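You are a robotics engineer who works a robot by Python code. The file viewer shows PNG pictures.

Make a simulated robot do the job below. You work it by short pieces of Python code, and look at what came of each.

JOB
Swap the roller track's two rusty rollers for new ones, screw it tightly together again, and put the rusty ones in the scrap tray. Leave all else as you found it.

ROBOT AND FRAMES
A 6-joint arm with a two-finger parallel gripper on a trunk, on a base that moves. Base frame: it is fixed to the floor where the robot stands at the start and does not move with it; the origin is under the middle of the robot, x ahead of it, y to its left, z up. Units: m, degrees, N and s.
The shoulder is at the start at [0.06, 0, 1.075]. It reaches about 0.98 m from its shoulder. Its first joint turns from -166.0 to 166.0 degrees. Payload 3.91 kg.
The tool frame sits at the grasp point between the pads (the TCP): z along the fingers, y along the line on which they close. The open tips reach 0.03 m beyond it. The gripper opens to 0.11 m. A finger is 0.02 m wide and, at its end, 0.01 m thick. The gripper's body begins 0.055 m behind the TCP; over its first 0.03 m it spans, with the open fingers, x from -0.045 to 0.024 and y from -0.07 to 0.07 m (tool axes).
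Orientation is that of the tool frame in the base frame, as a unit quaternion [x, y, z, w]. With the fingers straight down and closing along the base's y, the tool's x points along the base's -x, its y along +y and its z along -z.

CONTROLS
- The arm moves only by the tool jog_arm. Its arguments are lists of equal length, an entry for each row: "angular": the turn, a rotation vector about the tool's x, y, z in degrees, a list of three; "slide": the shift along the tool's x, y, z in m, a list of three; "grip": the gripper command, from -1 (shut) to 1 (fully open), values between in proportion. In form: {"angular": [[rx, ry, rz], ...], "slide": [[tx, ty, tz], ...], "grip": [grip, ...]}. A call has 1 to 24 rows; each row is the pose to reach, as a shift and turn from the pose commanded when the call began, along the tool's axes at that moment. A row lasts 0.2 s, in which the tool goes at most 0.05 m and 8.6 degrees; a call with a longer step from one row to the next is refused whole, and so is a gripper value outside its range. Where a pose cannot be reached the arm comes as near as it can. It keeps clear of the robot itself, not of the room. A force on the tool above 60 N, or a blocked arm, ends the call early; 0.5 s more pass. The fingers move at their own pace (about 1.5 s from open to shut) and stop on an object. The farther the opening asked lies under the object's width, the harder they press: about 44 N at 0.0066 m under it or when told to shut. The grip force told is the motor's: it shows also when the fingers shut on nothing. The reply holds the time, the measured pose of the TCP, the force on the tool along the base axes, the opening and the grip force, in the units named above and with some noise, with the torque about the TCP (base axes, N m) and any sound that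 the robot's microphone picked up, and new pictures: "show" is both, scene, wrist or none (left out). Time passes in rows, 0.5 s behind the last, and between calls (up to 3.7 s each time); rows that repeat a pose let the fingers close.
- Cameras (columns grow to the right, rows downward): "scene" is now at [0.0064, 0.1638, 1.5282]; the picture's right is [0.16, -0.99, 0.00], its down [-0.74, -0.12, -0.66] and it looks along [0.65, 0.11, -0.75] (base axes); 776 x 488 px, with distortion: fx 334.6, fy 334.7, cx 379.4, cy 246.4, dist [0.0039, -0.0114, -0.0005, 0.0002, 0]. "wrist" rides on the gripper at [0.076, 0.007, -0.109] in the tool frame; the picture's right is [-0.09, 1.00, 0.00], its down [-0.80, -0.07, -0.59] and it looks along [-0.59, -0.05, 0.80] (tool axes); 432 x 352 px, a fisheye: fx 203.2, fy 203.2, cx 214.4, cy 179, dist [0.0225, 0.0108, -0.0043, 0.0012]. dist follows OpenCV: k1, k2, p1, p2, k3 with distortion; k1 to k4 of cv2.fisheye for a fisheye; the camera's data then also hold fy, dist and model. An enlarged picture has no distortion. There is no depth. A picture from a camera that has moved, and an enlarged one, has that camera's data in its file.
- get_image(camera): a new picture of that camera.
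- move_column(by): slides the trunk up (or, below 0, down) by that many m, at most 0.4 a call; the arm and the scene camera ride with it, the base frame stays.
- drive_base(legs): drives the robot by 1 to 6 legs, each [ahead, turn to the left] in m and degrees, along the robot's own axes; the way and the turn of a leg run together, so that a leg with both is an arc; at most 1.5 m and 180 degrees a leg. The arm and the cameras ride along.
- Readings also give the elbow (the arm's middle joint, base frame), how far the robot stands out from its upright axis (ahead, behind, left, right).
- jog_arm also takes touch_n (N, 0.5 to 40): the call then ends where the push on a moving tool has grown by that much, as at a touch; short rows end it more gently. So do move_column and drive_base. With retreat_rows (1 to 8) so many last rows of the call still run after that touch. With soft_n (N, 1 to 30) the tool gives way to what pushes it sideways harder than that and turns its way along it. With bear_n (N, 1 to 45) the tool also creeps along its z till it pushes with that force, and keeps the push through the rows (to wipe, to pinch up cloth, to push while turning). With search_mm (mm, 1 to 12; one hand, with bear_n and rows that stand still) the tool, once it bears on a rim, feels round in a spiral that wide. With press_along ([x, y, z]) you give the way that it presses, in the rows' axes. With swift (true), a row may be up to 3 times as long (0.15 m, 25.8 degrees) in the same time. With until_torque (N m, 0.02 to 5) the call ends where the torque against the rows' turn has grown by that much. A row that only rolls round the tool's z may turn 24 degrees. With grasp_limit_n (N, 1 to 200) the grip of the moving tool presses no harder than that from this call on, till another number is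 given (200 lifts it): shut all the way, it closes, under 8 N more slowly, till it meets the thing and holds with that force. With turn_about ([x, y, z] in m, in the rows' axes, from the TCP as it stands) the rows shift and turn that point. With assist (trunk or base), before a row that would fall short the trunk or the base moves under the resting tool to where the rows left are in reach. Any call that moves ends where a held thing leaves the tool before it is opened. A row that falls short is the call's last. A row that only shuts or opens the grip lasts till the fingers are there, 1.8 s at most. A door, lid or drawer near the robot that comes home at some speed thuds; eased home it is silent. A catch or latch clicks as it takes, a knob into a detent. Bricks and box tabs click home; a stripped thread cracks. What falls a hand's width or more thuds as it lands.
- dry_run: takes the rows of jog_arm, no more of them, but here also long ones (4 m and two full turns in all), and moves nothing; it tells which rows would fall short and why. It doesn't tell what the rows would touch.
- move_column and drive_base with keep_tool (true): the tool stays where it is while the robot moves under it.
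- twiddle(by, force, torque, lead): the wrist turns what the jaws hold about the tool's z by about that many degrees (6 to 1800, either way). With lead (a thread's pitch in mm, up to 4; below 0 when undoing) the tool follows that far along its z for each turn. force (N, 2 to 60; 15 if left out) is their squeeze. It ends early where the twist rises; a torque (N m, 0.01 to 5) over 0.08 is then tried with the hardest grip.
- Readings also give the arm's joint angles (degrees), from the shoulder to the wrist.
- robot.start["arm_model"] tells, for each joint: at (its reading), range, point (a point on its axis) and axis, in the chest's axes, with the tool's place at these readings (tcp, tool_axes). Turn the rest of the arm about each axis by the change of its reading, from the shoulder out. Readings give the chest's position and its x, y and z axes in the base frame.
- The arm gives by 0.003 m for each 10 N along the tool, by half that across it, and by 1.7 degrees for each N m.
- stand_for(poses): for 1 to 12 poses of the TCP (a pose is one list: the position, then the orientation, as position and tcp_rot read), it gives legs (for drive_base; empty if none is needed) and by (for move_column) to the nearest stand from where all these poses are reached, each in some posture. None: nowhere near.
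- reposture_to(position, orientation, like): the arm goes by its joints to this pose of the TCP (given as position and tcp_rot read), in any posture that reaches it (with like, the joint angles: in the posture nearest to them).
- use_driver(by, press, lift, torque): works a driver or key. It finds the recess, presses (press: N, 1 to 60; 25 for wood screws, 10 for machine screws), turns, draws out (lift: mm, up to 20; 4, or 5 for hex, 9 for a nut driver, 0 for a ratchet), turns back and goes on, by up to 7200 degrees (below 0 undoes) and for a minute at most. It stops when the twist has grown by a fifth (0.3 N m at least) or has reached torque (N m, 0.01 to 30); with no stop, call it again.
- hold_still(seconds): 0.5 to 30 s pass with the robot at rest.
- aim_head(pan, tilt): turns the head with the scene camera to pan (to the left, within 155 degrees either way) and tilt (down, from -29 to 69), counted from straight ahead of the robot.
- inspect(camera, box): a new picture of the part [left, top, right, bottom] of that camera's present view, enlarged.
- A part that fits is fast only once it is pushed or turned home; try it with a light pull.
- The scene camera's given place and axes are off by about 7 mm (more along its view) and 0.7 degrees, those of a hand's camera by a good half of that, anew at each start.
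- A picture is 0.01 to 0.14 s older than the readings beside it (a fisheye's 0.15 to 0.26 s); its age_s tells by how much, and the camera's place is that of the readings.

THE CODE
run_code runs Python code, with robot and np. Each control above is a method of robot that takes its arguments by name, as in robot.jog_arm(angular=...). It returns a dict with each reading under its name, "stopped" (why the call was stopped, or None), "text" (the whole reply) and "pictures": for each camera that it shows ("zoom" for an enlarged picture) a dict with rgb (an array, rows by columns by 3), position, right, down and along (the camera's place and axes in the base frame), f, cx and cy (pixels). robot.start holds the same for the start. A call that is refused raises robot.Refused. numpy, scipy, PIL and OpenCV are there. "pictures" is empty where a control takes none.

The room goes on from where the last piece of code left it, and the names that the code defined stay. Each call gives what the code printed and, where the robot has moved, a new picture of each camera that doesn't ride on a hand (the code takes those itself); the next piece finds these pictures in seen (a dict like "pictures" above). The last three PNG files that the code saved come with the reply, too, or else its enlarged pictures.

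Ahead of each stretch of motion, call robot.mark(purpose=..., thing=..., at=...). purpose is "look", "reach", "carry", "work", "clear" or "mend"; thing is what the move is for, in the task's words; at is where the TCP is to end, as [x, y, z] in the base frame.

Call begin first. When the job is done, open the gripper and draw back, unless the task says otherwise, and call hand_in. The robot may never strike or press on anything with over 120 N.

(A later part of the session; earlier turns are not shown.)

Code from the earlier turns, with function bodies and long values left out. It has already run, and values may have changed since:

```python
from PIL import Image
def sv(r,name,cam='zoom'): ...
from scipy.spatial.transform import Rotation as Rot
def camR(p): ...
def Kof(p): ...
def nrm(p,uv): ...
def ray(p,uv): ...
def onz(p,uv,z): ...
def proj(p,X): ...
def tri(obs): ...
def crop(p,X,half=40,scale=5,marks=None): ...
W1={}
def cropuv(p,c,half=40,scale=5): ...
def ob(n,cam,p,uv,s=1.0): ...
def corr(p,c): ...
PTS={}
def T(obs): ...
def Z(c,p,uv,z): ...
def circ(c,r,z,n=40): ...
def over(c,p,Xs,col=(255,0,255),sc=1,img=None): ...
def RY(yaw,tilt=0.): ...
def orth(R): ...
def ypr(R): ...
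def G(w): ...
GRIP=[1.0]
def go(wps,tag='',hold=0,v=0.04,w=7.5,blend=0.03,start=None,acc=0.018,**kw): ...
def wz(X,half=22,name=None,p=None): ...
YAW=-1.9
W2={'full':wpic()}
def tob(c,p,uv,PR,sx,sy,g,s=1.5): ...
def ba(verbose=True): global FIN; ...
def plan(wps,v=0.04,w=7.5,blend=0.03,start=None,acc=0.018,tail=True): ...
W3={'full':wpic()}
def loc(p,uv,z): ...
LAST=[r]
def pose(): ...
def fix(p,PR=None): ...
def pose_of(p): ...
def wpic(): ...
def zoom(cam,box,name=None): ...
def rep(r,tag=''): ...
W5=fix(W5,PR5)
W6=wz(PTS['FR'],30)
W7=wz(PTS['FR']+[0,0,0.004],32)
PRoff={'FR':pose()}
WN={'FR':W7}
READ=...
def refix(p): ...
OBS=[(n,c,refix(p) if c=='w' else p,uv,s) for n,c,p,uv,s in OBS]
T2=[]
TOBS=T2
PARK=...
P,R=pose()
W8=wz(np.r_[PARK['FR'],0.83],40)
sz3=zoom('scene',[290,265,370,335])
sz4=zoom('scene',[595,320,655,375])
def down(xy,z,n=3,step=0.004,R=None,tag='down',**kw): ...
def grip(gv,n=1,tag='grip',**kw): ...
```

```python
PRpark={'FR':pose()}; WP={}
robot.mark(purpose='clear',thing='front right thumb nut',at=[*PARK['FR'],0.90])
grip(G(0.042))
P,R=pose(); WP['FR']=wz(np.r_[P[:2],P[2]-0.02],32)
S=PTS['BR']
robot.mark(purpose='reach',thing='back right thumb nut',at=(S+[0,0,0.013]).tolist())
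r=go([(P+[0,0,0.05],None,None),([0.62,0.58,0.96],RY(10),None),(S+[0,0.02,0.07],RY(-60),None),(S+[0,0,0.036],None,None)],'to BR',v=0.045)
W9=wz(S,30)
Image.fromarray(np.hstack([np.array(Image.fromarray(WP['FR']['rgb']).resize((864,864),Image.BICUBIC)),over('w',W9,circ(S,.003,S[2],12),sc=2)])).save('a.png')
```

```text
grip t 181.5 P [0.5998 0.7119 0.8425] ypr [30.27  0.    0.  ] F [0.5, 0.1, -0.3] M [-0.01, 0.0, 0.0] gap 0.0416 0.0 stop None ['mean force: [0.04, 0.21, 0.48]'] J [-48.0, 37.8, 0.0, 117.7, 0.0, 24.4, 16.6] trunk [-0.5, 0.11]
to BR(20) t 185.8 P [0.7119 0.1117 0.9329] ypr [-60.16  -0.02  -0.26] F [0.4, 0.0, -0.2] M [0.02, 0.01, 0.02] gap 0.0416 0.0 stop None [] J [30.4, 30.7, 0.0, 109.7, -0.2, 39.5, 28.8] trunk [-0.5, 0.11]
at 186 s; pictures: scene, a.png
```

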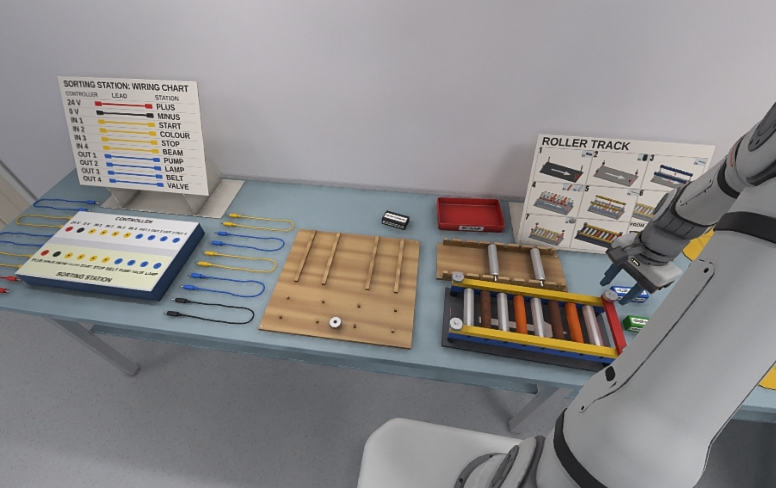

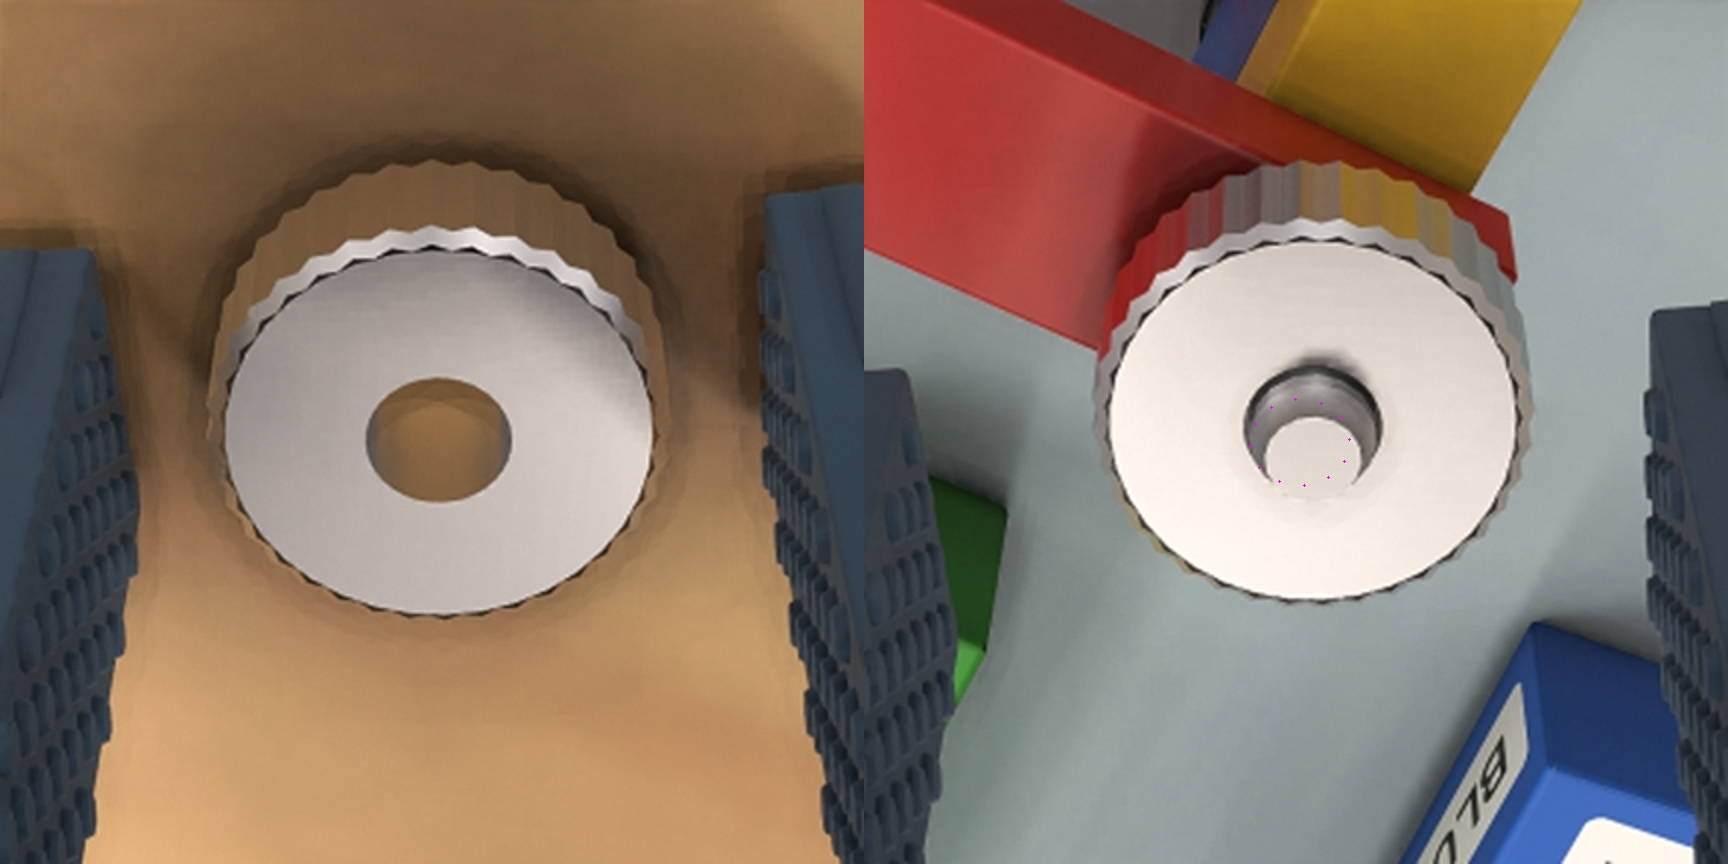

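```python
X,l=loc(W9,(448/2-.25,459/2-.25),PTS['BR'][2]); print(X,l); ob('BR','w',W9,(448/2-.25,459/2-.25),4)
xy=0.75*X[:2]+0.25*PTS['BR'][:2]
r=go([(np.r_[xy,0.9108],RY(-60),G(0.036))],'at BR',acc=0.012)
W10=wz(PTS['BR'],30)
robot.mark(purpose='work',thing='back right thumb nut',at=[*xy,0.923])
grip(-1,grasp_limit_n=200)
tot=0; peak=0
for i in range(8):
    r=robot.jog_arm(slide=[[0,0,0]],angular=[[0,0,-0.6]],grip=[-1]); LAST[0]=r; tot+=0.6
    m=r['moment'][2]; print(tot,ypr(pose()[1]),r['moment'],r['ft_force'],r['gripper_force'])
    if abs(m)<peak-0.06: break
    peak=max(peak,abs(m))
Image.fromarray(over('w',W10,circ(PTS['BR'],.003,PTS['BR'][2],12),sc=2)).save('a.png')
```

```text
[0.7138 0.111  0.898 ] [-0.0014  0.0014  0.0349]
at BR(4) t 187.1 P [0.7124 0.1119 0.9113] ypr [-60.16  -0.08   0.31] F [0.3, -0.2, 1.0] M [0.0, -0.01, -0.02] gap 0.0363 0.1 stop None [] J [30.5, 33.2, 0.0, 109.6, 0.4, 37.4, 28.2] trunk [-0.5, 0.11]
grip t 187.7 P [0.7128 0.1121 0.9113] ypr [-60.16  -0.08   0.31] F [2.0, 0.6, 0.1] M [0.01, 0.0, 0.0] gap 0.0268 44.0 stop None ['mean force: [0.88, 0.46, 0.33]'] J [30.5, 33.2, 0.0, 109.6, 0.5, 37.4, 28.2] trunk [-0.5, 0.11]
0.6 [-59.9   -0.08   0.31] [0.02, 0.0, -0.09] [2.4, 0.2, 1.1] 43.0
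1.2 [-59.08  -0.09   0.31] [0.01, 0.01, -0.1] [2.8, 0.7, 0.5] 44.0
1.7999999999999998 [-58.92  -0.04   0.16] [0.01, 0.02, -0.09] [3.0, 1.0, 3.0] 44.0
2.4 [-58.05  -0.09   0.31] [0.03, 0.03, -0.11] [2.6, 0.6, 2.6] 44.3
3.0 [-57.64  -0.09   0.31] [0.03, 0.02, -0.12] [2.5, 1.2, 2.8] 44.3
3.6 [-56.72  -0.19   0.36] [0.02, 0.04, -0.1] [1.9, 1.8, 2.9] 44.0
4.2 [-56.36  -0.19   0.36] [0.01, 0.07, -0.06] [2.7, 1.0, 3.5] 44.4
4.8 [-55.54  -0.04   0.41] [0.04, 0.04, -0.13] [2.5, 2.2, 2.3] 44.0
at 191 s; pictures: scene, a.png
```

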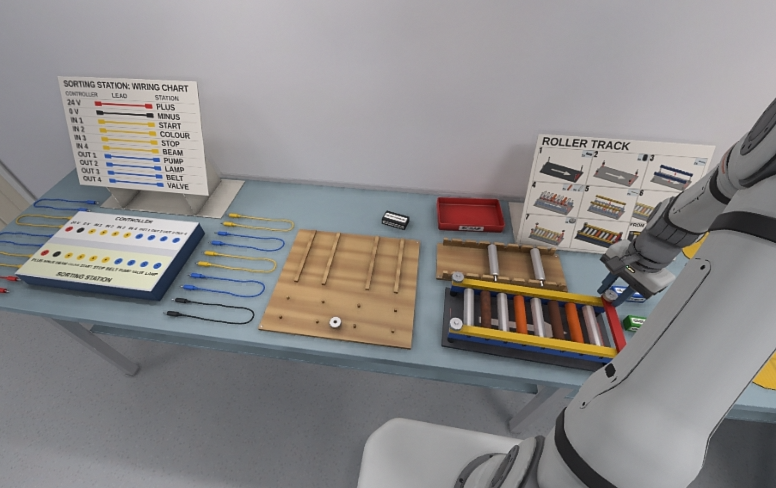

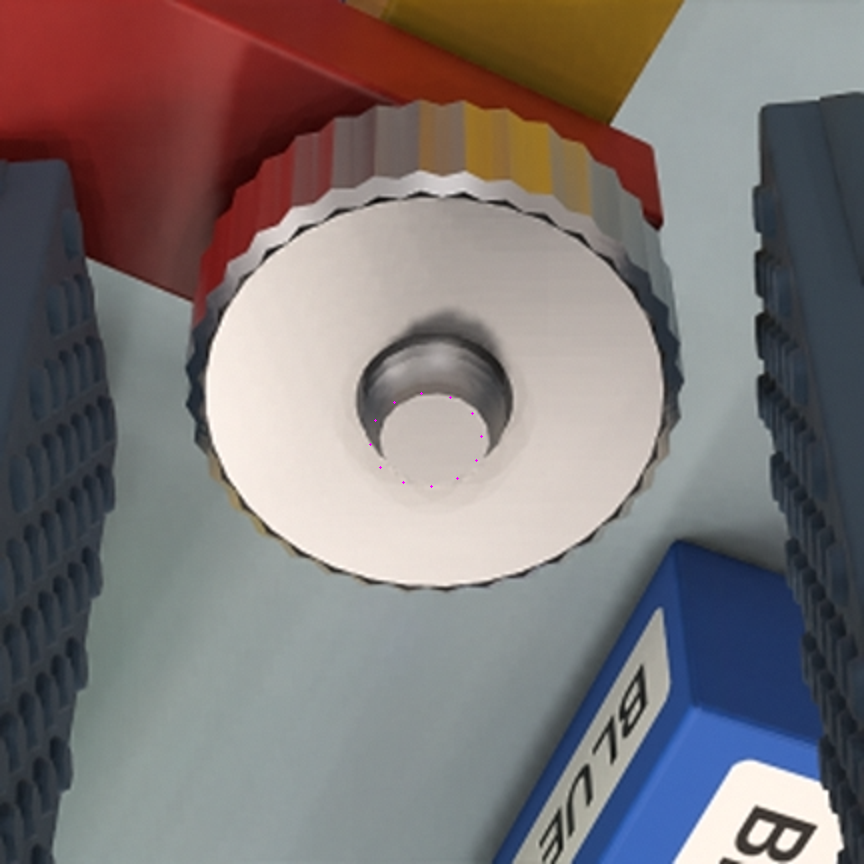

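```python
def undo(maxcalls=4):
    tot=0
    for i in range(maxcalls):
        r=robot.twiddle(by=-1800,force=20,torque=0.5,lead=-1.5); rep(r); tot+=r.get('fingers rolled',0)
        if r['stopped']: break
        if tot<-2400: break
    print('total',tot); return r
r=undo()
PRoff['BR']=pose(); WN['BR']=wz(PTS['BR']+[0,0,0.004],32)
Image.fromarray(over('w',WN['BR'],circ(PTS['BR'],.003,PTS['BR'][2],12),sc=2)).save('a.png')
```

```text
t 251.7 P [0.7128 0.1102 0.9151] ypr [115.32  -0.62   0.53] F [-0.1, 0.3, 0.0] M [0.02, -0.01, 0.03] gap 0.0418 0.1 stop None ['mean force: [-0.27, -0.05, 0.02]', 'fingers rolled: -890.0', 'strokes: 6'] J [30.4, 33.2, 0.0, 108.9, 0.2, 38.8, -147.1] trunk [-0.5, 0.11]
 t 319.8 P [0.7141 0.1116 0.9259] ypr [115.42  -1.21   0.22] F [-0.7, -0.7, -1.5] M [-0.01, -0.01, -0.03] gap 0.0265 17.1 stop it has come off its thread and is still held ['fingers rolled: -900.0', 'strokes: 6', 'stopped: it has come off its thread and is still held'] J [30.1, 32.3, 0.0, 108.5, -0.7, 40.4, -146.1] trunk [-0.5, 0.11]
total -1790.0
at 320 s; pictures: scene, a.png
```

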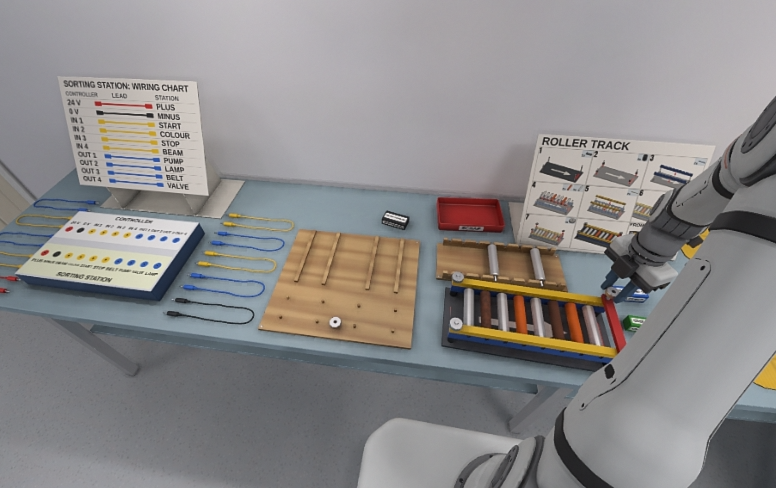

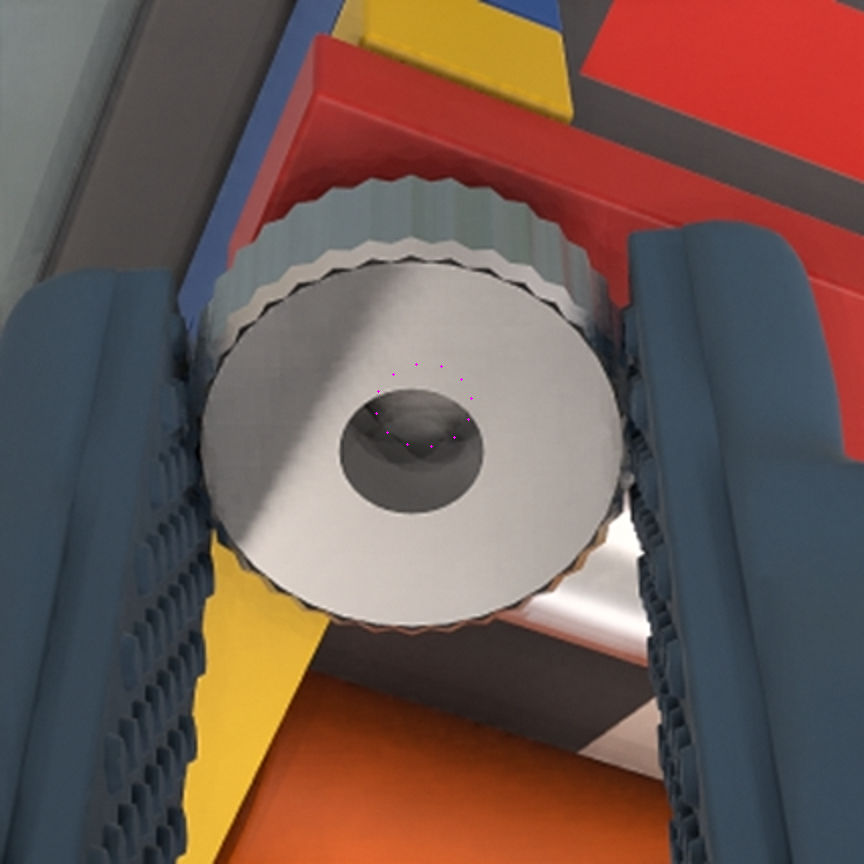

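```python
def park_nut(k,yaw=30,zt=0.965):
    P,R=pose(); GRIP[0]=-1
    robot.mark(purpose='carry',thing='thumb nut',at=[*PARK[k],0.843])
    q=PARK[k]; mid=np.r_[q[0]+(P[0]-q[0])*0.25,q[1]-min(0.14,(q[1]-P[1])*0.4),zt]
    go([(P+[0,0,0.016],None,None),(np.r_[P[:2],zt+0.005],None,None),(mid,RY(yaw+10),None),([*q,0.90],RY(yaw),None),([*q,0.855],None,None)],'carry',v=0.045,blend=0.03,grasp_limit_n=20)
    r=down(q,0.836,n=2.5,step=0.003); assert r['stopped']
    PRpark[k]=pose()
    robot.mark(purpose='clear',thing='thumb nut',at=[*q,0.90])
    grip(G(0.042)); P,R=pose(); WP[k]=wz(np.r_[P[:2],P[2]-0.02],32)
park_nut('BR')
P,R=pose()
RB=(PTS['FR']+PTS['BR'])/2
robot.mark(purpose='reach',thing='red end bar',at=[RB[0],RB[1],0.90])
r=go([(P+[0,0,0.05],None,None),([0.655,0.58,0.96],RY(15),None),([RB[0],RB[1]+0.02,0.965],RY(YAW),G(0.034)),([RB[0],RB[1],0.925],None,None)],'to red',v=0.045)
W11=wpic(); W12=zoom('wrist',[160,60,270,215]); W13=wz(PTS['FR'],28)
Image.fromarray(np.hstack([W12['rgb'],W13['rgb'],WP['BR']['rgb']])).save('a.png')
Image.fromarray(W11['rgb']).resize((864,704),Image.LANCZOS).save('b.png')
sz5=zoom('scene',[585,285,655,370],'c.png')
```

```text
carry(20) t 324.2 P [0.6542 0.7147 0.8528] ypr [29.91  0.14 -0.08] F [-0.6, 0.1, 0.3] M [0.02, 0.03, 0.01] gap 0.0265 16.4 stop None [] J [-43.5, 39.6, 0.0, 110.1, -0.2, 30.3, 12.7] trunk [-0.5, 0.11]
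down t 325.8 P [0.6558 0.7101 0.8433] ypr [29.91  0.03 -0.11] F [-0.1, -0.4, 0.6] M [0.06, 0.01, 0.02] gap 0.0265 17.4 stop stopped in row 5: the force on the tool changed by as much as was asked; the commanded pose now lies on the row's line, as far along as the tool got ["stopped in row 5: the force on the tool changed by as much as was asked; the commanded pose now lies on the row's line, as far along as the tool got"] J [-43.3, 40.7, 0.0, 110.2, -0.1, 29.1, 12.3] trunk [-0.5, 0.11]
grip t 326.4 P [0.6547 0.7123 0.8425] ypr [29.91  0.03 -0.11] F [-0.4, 0.2, -0.1] M [0.01, 0.01, 0.01] gap 0.0416 0.0 stop None ['mean force: [0.55, 0.03, 0.32]'] J [-43.3, 40.6, 0.0, 110.4, -0.1, 29.0, 12.4] trunk [-0.5, 0.11]
to red(19) t 330.5 P [0.6516 0.1113 0.9252] ypr [-1.83  0.23 -0.  ] F [0.3, 0.1, 0.1] M [0.0, 0.01, -0.02] gap 0.0351 0.0 stop None [] J [34.4, 26.8, 0.0, 119.1, 0.3, 34.0, -33.8] trunk [-0.5, 0.11]
at 330 s; pictures: scene, a.png, b.png, c.png
```

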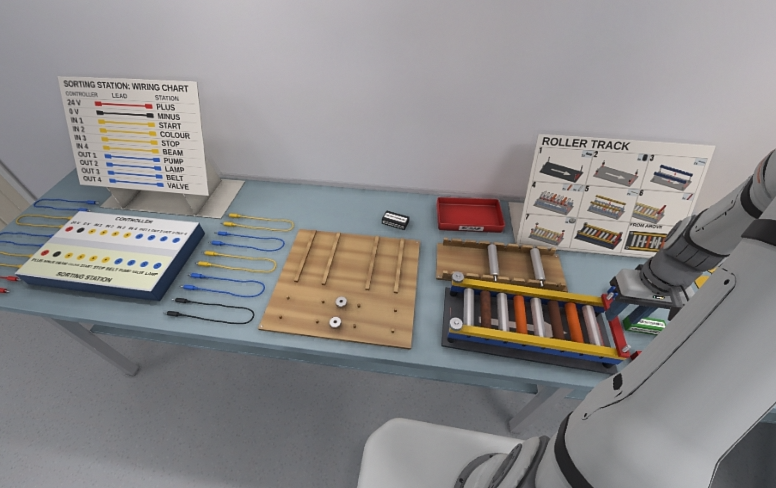

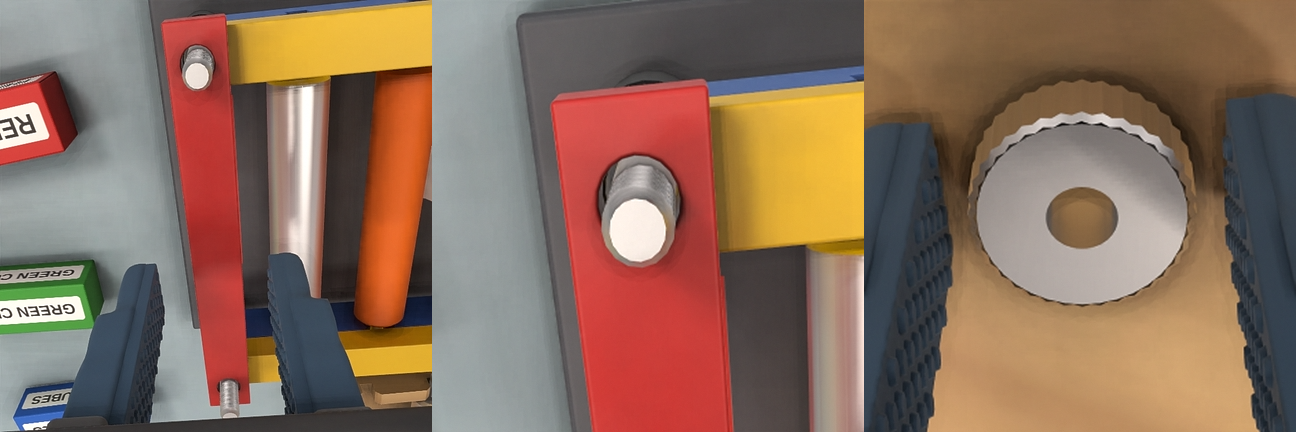

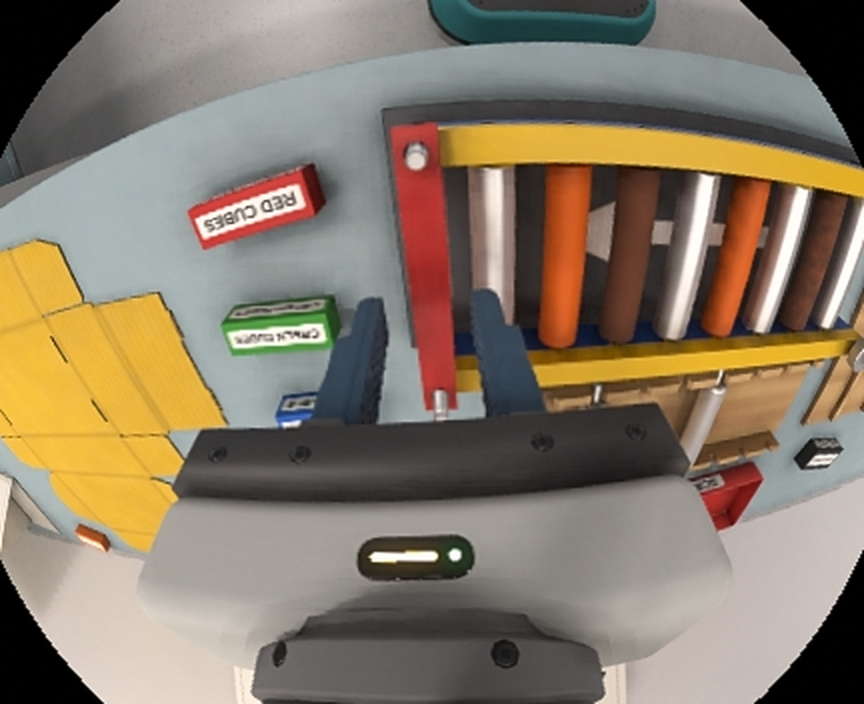

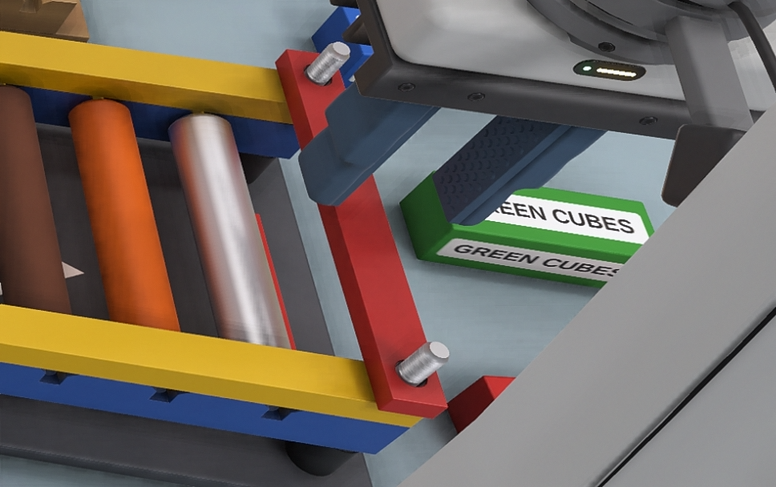

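```python
a,e=T([('w',W13,(121,101)),('s',sz5,(448,405))]);b,e2=T([('w',W13,(277,91)),('s',sz5,(388,403))]);print(a,e,b,e2,np.linalg.norm(a-b))
print('stud',T([('w',W13,(206.5,229)),('s',sz5,(438,350))]),loc(W13,(206.5,229),0.898),PTS['FR'])
zr=0.8765
for uv in [(121,101),(277,91),(166,198),(251,190),(208,155),(172,232),(243,228)]: print(uv,loc(W13,uv,zr)[0])
W14=zoom('wrist',[205,185,235,215]); 
Image.fromarray(np.hstack([W14['rgb'],W13['rgb']])).resize((1728,864),Image.BICUBIC).save('a.png')
print('yellow top', T([('w',W13,(279,108)),('s',sz5,(383,404))]))
Image.fromarray(np.hstack([cropuv(sz5,(410,385),55,8),cropuv(sz5,(315,70),55,8)])).save('b.png')
```

```text
[0.5782 0.1062 0.8799] [0.5 0.5] [0.5792 0.1233 0.8748] [0.1 0.1] 0.017842990508530405
stud (array([0.5893, 0.1146, 0.8968]), array([0.4, 0.4])) (array([0.5887, 0.1145, 0.898 ]), array([0.063 , 0.0011, 0.0269])) [0.5891 0.1155 0.8979]
(121, 101) [0.578  0.1055 0.8765]
(277, 91) [0.5792 0.1233 0.8765]
(166, 198) [0.5883 0.1091 0.8765]
(251, 190) [0.5887 0.1192 0.8765]
(208, 155) [0.5845 0.1147 0.8765]
(172, 232) [0.592  0.1093 0.8765]
(243, 228) [0.5926 0.1178 0.8765]
yellow top (array([0.5808, 0.1231, 0.8715]), array([0.6, 0.6]))
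at 330 s; pictures: a.png, b.png
```

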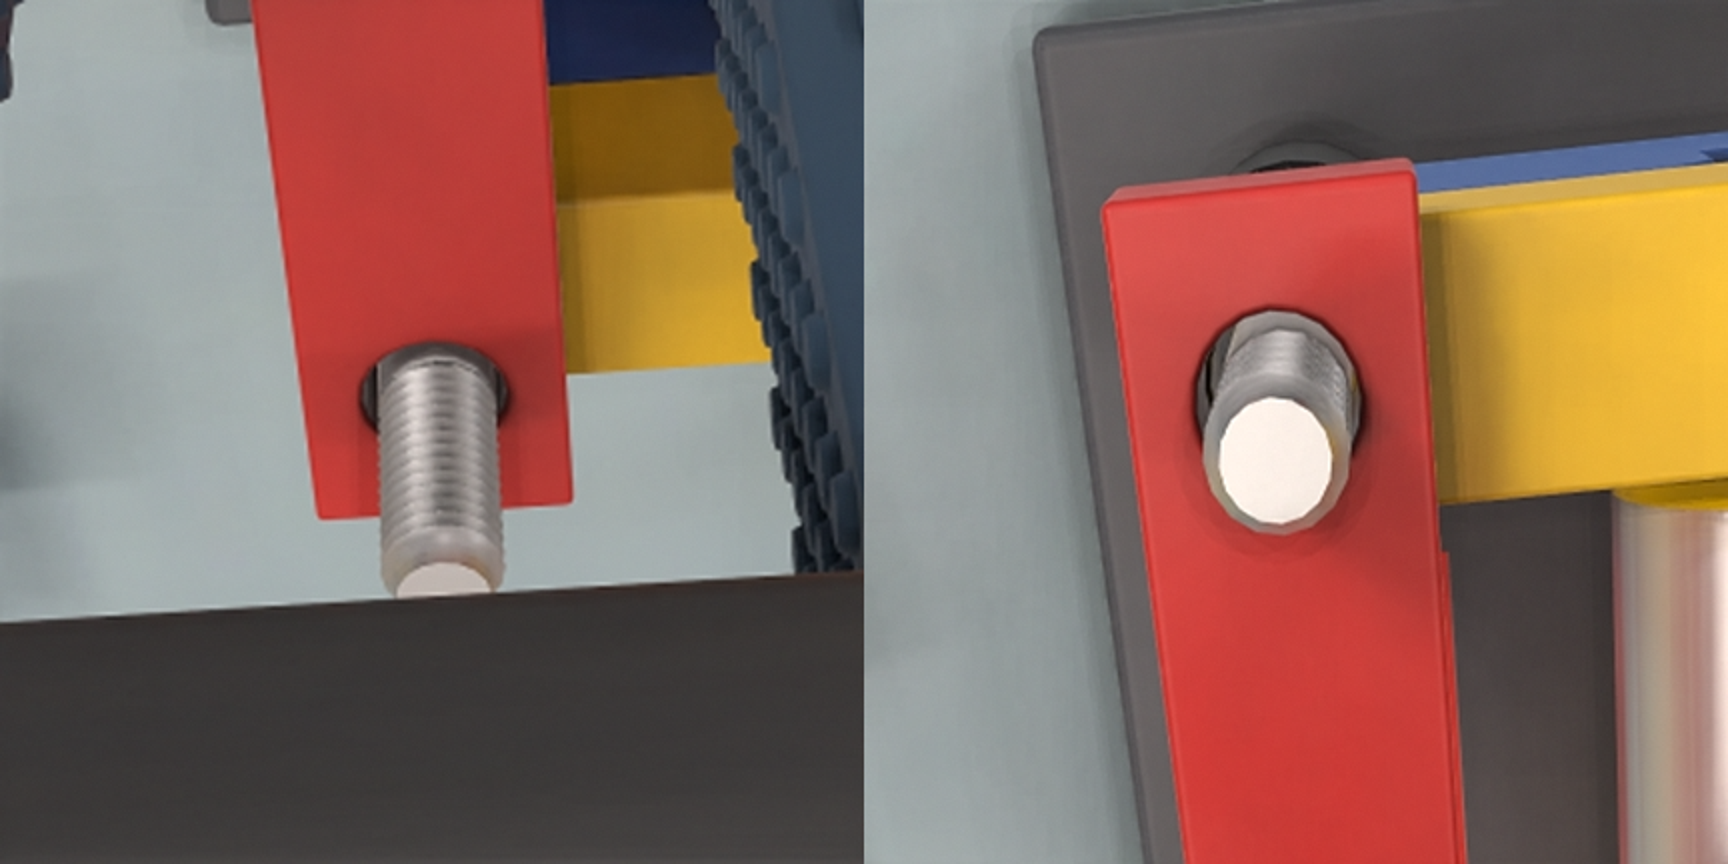

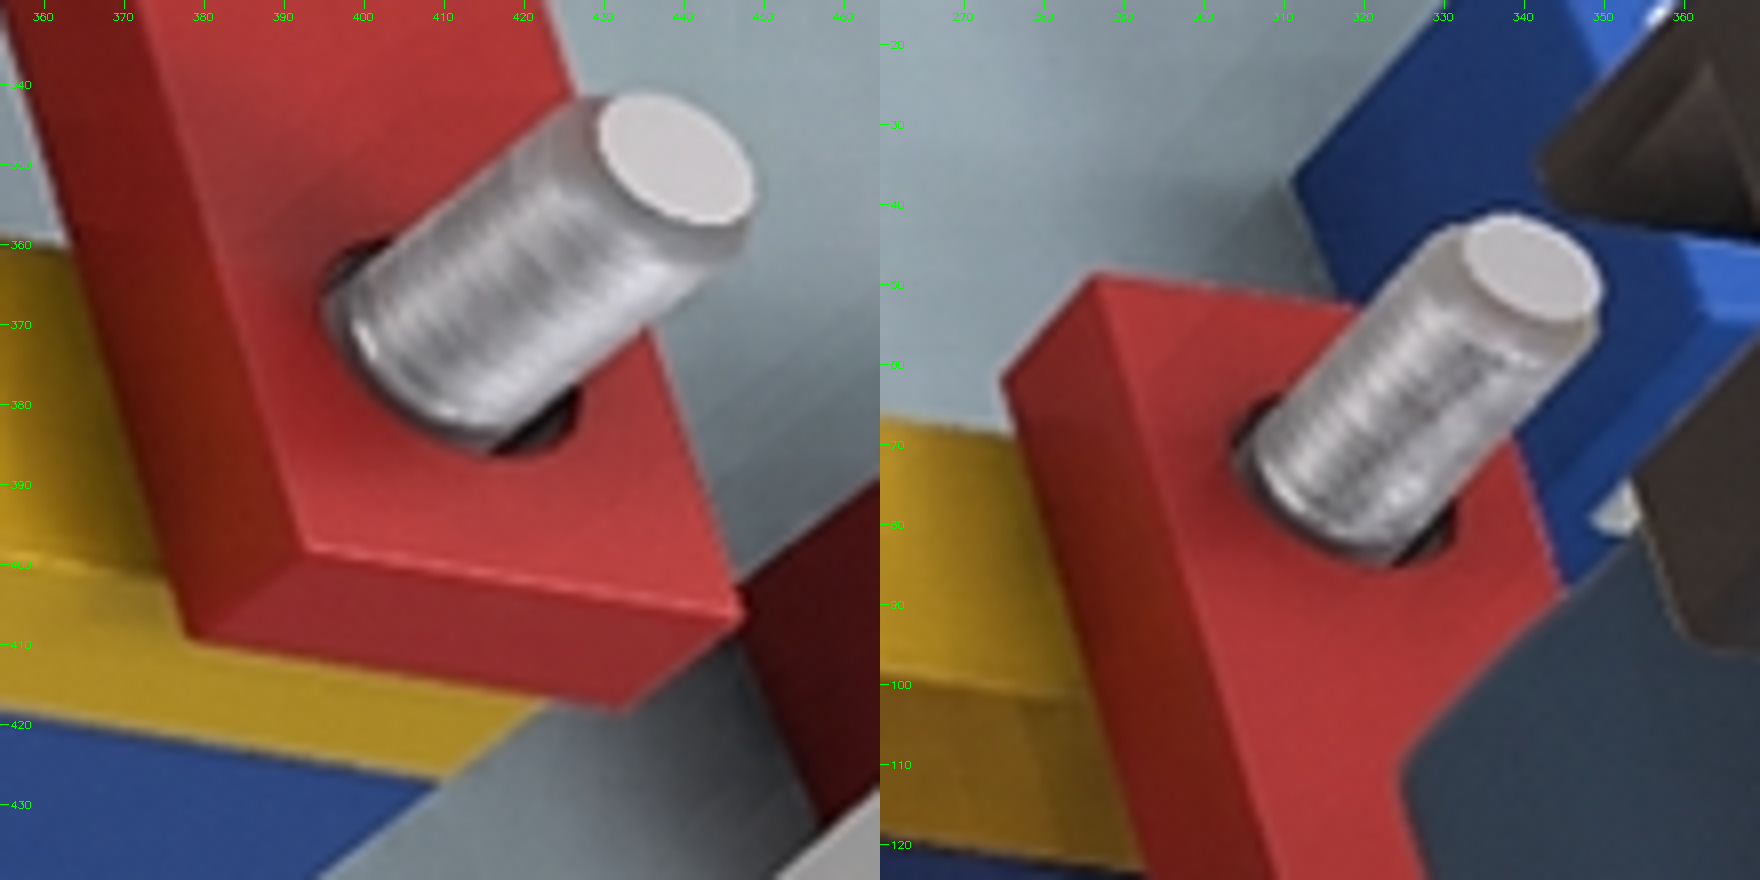

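```python
YAW=-1.85
r=go([([0.6508,0.1127,0.9020],RY(YAW),G(0.028))],'at red',acc=0.012)
grip(-1,grasp_limit_n=35)
PRg={'red':pose()}
WG={'red':(wz(PTS['FR']-[0,0,0.008],24),wz(PTS['BR']-[0,0,0.015],16),zoom('wrist',[160,60,270,215]))}
Image.fromarray(np.hstack([w['rgb'] for w in WG['red']])).save('a.png')
SG={'red':zoom('scene',[585,285,655,370],'b.png')}
```

```text
at red(4) t 331.6 P [0.6521 0.1126 0.9026] ypr [-1.83 -0.46  0.01] F [0.3, -0.7, -0.2] M [0.0, 0.02, 0.03] gap 0.028 0.0 stop None [] J [34.1, 29.4, 0.0, 119.5, -0.4, 31.3, -33.1] trunk [-0.5, 0.11]
grip t 332.6 P [0.6525 0.1126 0.9021] ypr [-1.83 -0.46 -0.11] F [0.5, 1.0, 0.5] M [-0.01, -0.01, -0.02] gap 0.0168 30.0 stop None ['mean force: [0.01, -0.3, 0.09]'] J [34.1, 29.5, 0.0, 119.5, -0.4, 31.2, -33.0] trunk [-0.5, 0.11]
at 333 s; pictures: scene, a.png, b.png
```

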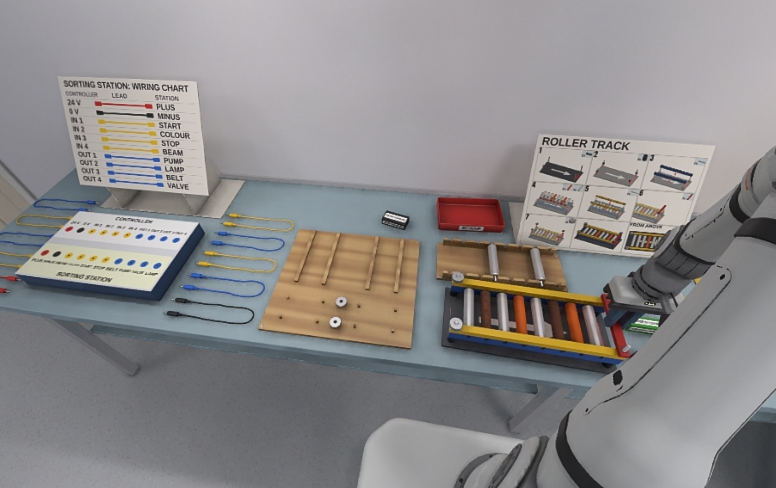

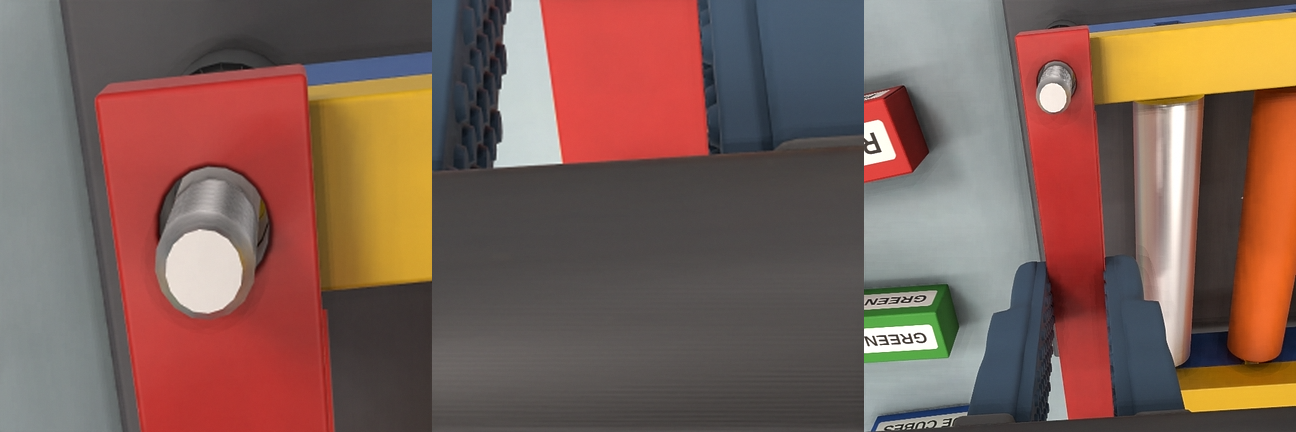

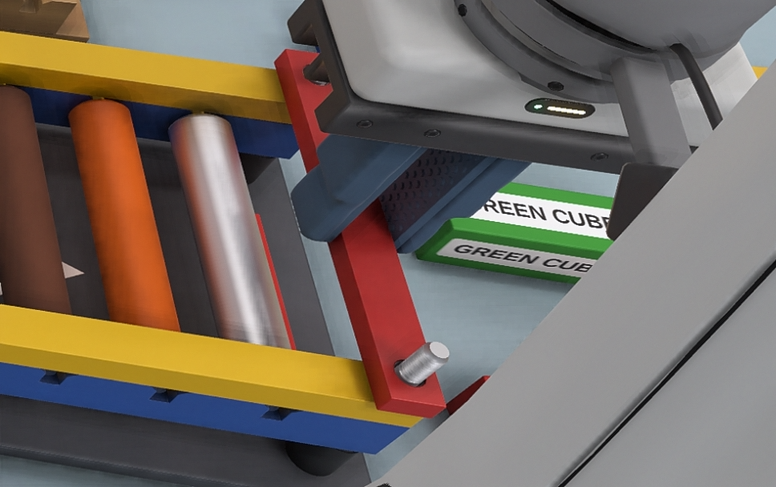

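```python
def lift(h,n=8,step=0.005,**kw):
    P,R=pose(); N=int(np.ceil(h/step))
    r=robot.jog_arm(slide=[R.inv().apply([0,0,h*(i+1)/N]).tolist() for i in range(N)],angular=[[0,0,0]]*N,grip=[GRIP[0]]*N,touch_n=n,**kw); rep(r,'lift'); return r
PARK['red']=np.array([0.685,0.553])
robot.mark(purpose='carry',thing='red end bar',at=[*PARK['red'],0.84])
r=lift(0.034)
assert not r['stopped']
WG['red_up']=(wz(PTS['FR']+[0,0,0.012],24),zoom('wrist',[160,60,270,215])); PRg['red_up']=pose(); SG['red_up']=zoom('scene',[585,285,655,370])
P,R=pose(); q=PARK['red']
r=go([(P+[0,0.03,0.025],None,None),([0.68,0.47,0.96],None,None),([*q,0.92],None,None),([*q,0.852],None,None)],'carry',v=0.045)
w=zoom('wrist',[150,60,290,215])
Image.fromarray(np.hstack([WG['red_up'][0]['rgb'],WG['red_up'][1]['rgb'],w['rgb']])).save('a.png')
Image.fromarray(SG['red_up']['rgb']).save('b.png')
```

```text
lift t 334.5 P [0.653  0.1126 0.9351] ypr [-1.83 -0.46  0.01] F [1.0, 0.8, 0.1] M [0.01, 0.03, -0.01] gap 0.0168 29.3 stop None [] J [34.2, 25.5, 0.0, 118.8, -0.3, 35.9, -33.1] trunk [-0.5, 0.11]
carry(16) t 337.9 P [0.6833 0.5533 0.8537] ypr [-1.83 -0.46 -0.11] F [-0.5, 0.2, 0.4] M [0.0, 0.0, 0.0] gap 0.0168 29.8 stop None [] J [-25.1, 34.5, 0.0, 122.1, 0.2, 23.7, 25.8] trunk [-0.5, 0.11]
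at 338 s; pictures: scene, a.png, b.png
```

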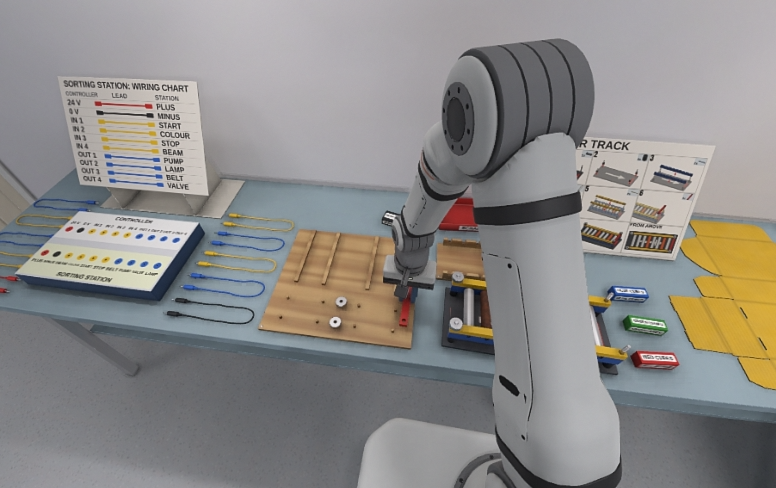

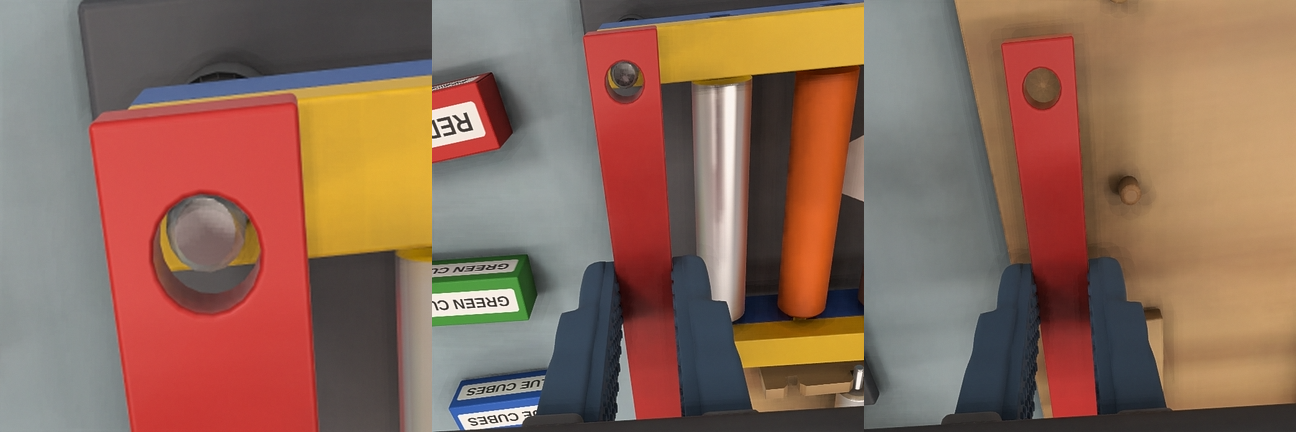

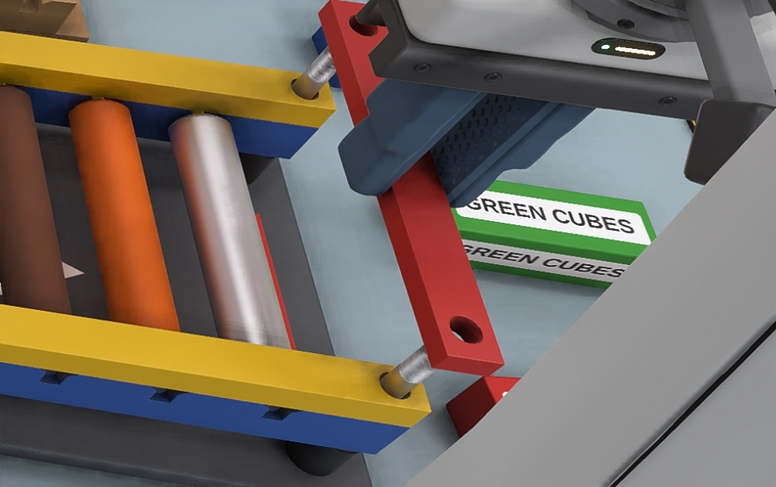

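```python
r=down(PARK['red'],0.832,n=2.5,step=0.003); assert r['stopped']
PRpark['red']=pose()
robot.mark(purpose='clear',thing='red end bar',at=[*PARK['red'],0.9])
grip(G(0.028)); P,R=pose(); WP['red']=zoom('wrist',[160,60,270,215])
S=PTS['FL']
robot.mark(purpose='reach',thing='front left thumb nut',at=(S+[0,0,0.014]).tolist())
r=go([(P+[0,0,0.035],None,None),([0.675,0.545,0.95],RY(-15),G(0.034)),(S+[0.005,0.01,0.066],RY(-70),G(0.042)),(S+[0,0,0.036],None,None)],'to FL',v=0.045)
W15=wz(S,30)
Image.fromarray(np.hstack([np.array(Image.fromarray(WP['red']['rgb']).resize((864,864),Image.BICUBIC)),over('w',W15,circ(S,.003,S[2],12),sc=2)])).save('a.png')
```

```text
down t 339.9 P [0.6858 0.5536 0.8404] ypr [-1.83 -0.46 -0.11] F [-0.7, 0.3, 0.6] M [0.01, 0.08, 0.01] gap 0.0168 30.1 stop stopped in row 7: the force on the tool changed by as much as was asked; the commanded pose now lies on the row's line, as far along as the tool got ["stopped in row 7: the force on the tool changed by as much as was asked; the commanded pose now lies on the row's line, as far along as the tool got"] J [-25.1, 36.5, 0.0, 121.7, 0.2, 22.2, 25.8] trunk [-0.5, 0.11]
grip t 340.6 P [0.6859 0.5536 0.8402] ypr [-1.83 -0.46 -0.11] F [0.6, 0.3, 0.6] M [-0.03, 0.0, 0.0] gap 0.0279 0.0 stop None ['mean force: [-0.2, 0.36, 0.31]'] J [-25.1, 36.5, 0.0, 121.6, 0.2, 22.2, 25.8] trunk [-0.5, 0.11]
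to FL(15) t 344.1 P [0.5992 0.4452 0.9244] ypr [-69.96   0.45   0.24] F [0.5, 0.7, 0.4] M [-0.01, 0.0, 0.02] gap 0.0416 0.1 stop None [] J [-13.6, 14.8, 0.0, 141.4, 0.3, 23.3, 82.0] trunk [-0.5, 0.11]
at 344 s; pictures: scene, a.png
```

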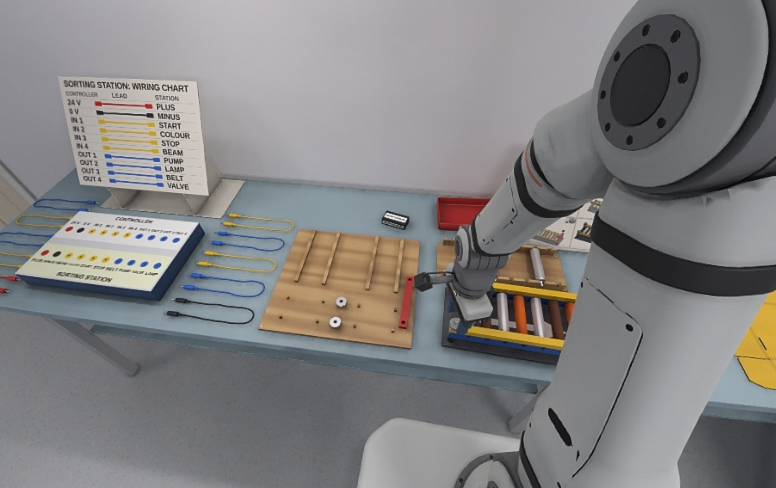

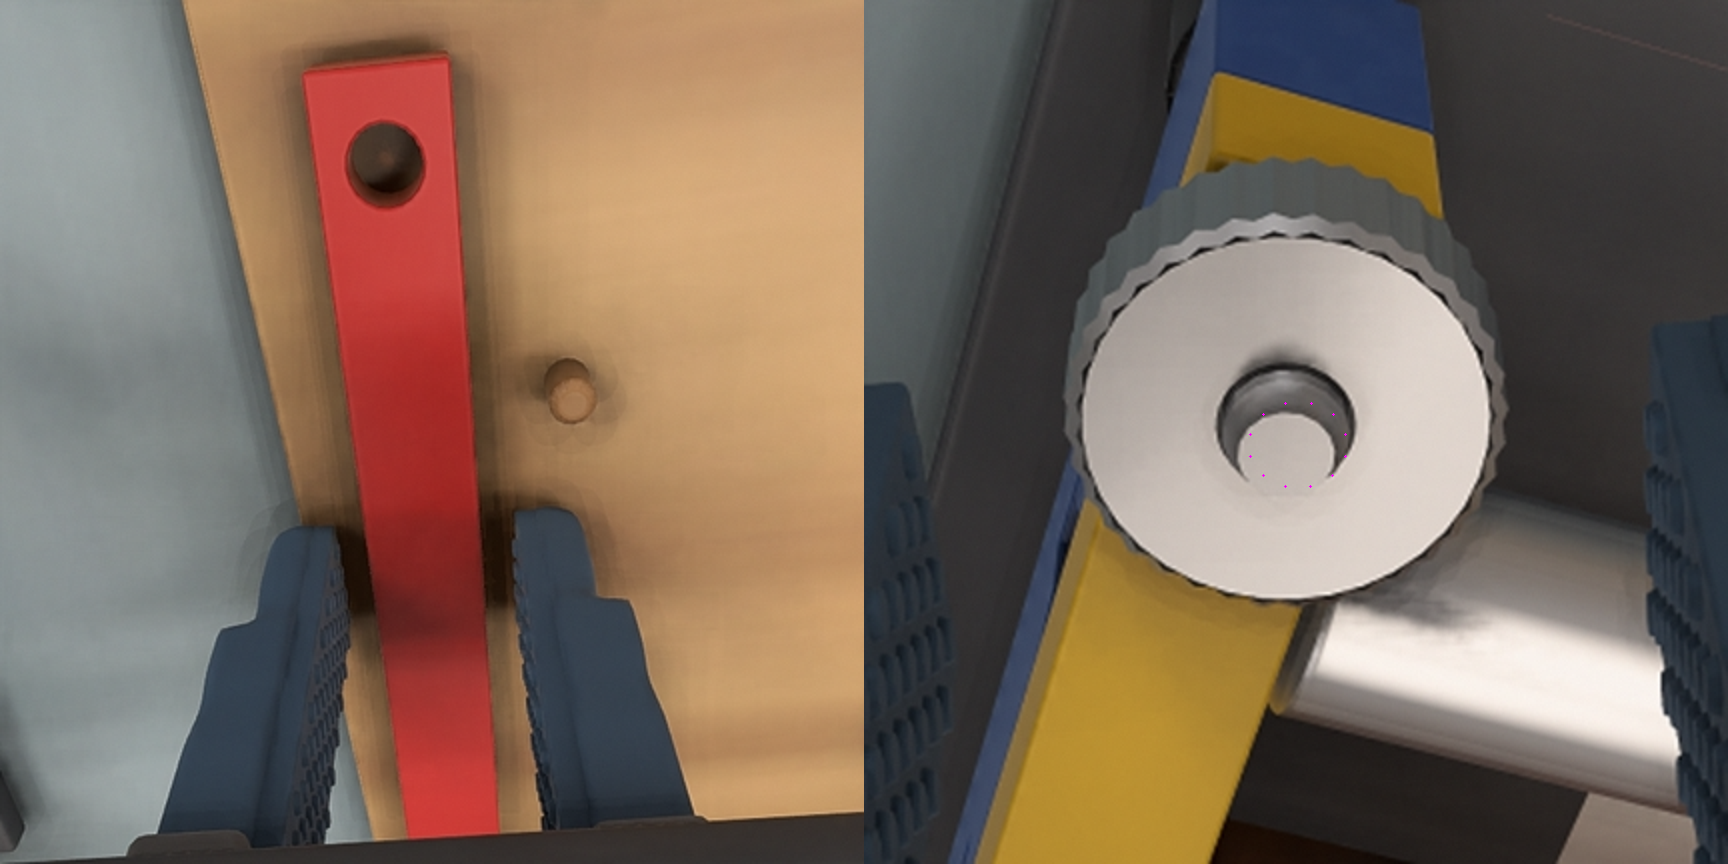

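```python
X,l=loc(W15,(422/2-.25,453/2-.25),PTS['FL'][2]); print(X,l); ob('FL','w',W15,(422/2-.25,453/2-.25),4)
xy=0.7*X[:2]+0.3*PTS['FL'][:2]
r=go([(np.r_[xy,0.9018],RY(-70),G(0.036))],'at FL',acc=0.012,grasp_limit_n=200)
w=wz(PTS['FL'],30)
robot.mark(purpose='work',thing='front left thumb nut',at=[*xy,0.914])
r=undo()
PRoff['FL']=pose(); WN['FL']=wz(PTS['FL']+[0,0,0.004],32)
Image.fromarray(np.hstack([over('w',w,circ(PTS['FL'],.003,PTS['FL'][2],12),sc=2),over('w',WN['FL'],circ(PTS['FL'],.003,PTS['FL'][2],12),sc=2)])).save('a.png')
```

```text
[0.5996 0.4446 0.888 ] [-0.0007 -0.0002  0.0364]
at FL(4) t 345.0 P [0.5993 0.4443 0.9008] ypr [-69.96   0.2    0.28] F [-0.7, 0.1, 0.7] M [0.01, 0.01, 0.01] gap 0.0368 0.0 stop None [] J [-13.6, 18.7, 0.0, 141.8, 0.4, 19.4, 81.9] trunk [-0.5, 0.11]
 t 418.3 P [0.5991 0.4459 0.9044] ypr [159.96   0.31   0.41] F [0.0, -0.3, 0.2] M [0.02, 0.0, -0.01] gap 0.042 0.0 stop None ['mean force: [-0.29, -0.04, 0.33]', 'fingers rolled: -1130.0', 'strokes: 7'] J [-13.5, 18.0, 0.0, 141.7, 0.7, 19.9, -148.3] trunk [-0.5, 0.11]
 t 447.6 P [0.5989 0.4446 0.9102] ypr [160.44   0.02   0.11] F [-1.0, -0.2, -1.0] M [-0.05, -0.01, -0.01] gap 0.0263 22.1 stop it has come off its thread and is still held ['fingers rolled: -360.0', 'strokes: 3', 'stopped: it has come off its thread and is still held'] J [-13.7, 17.1, 0.0, 141.5, 0.2, 21.3, -148.1] trunk [-0.5, 0.11]
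total -1490.0
at 448 s; pictures: scene, a.png
```

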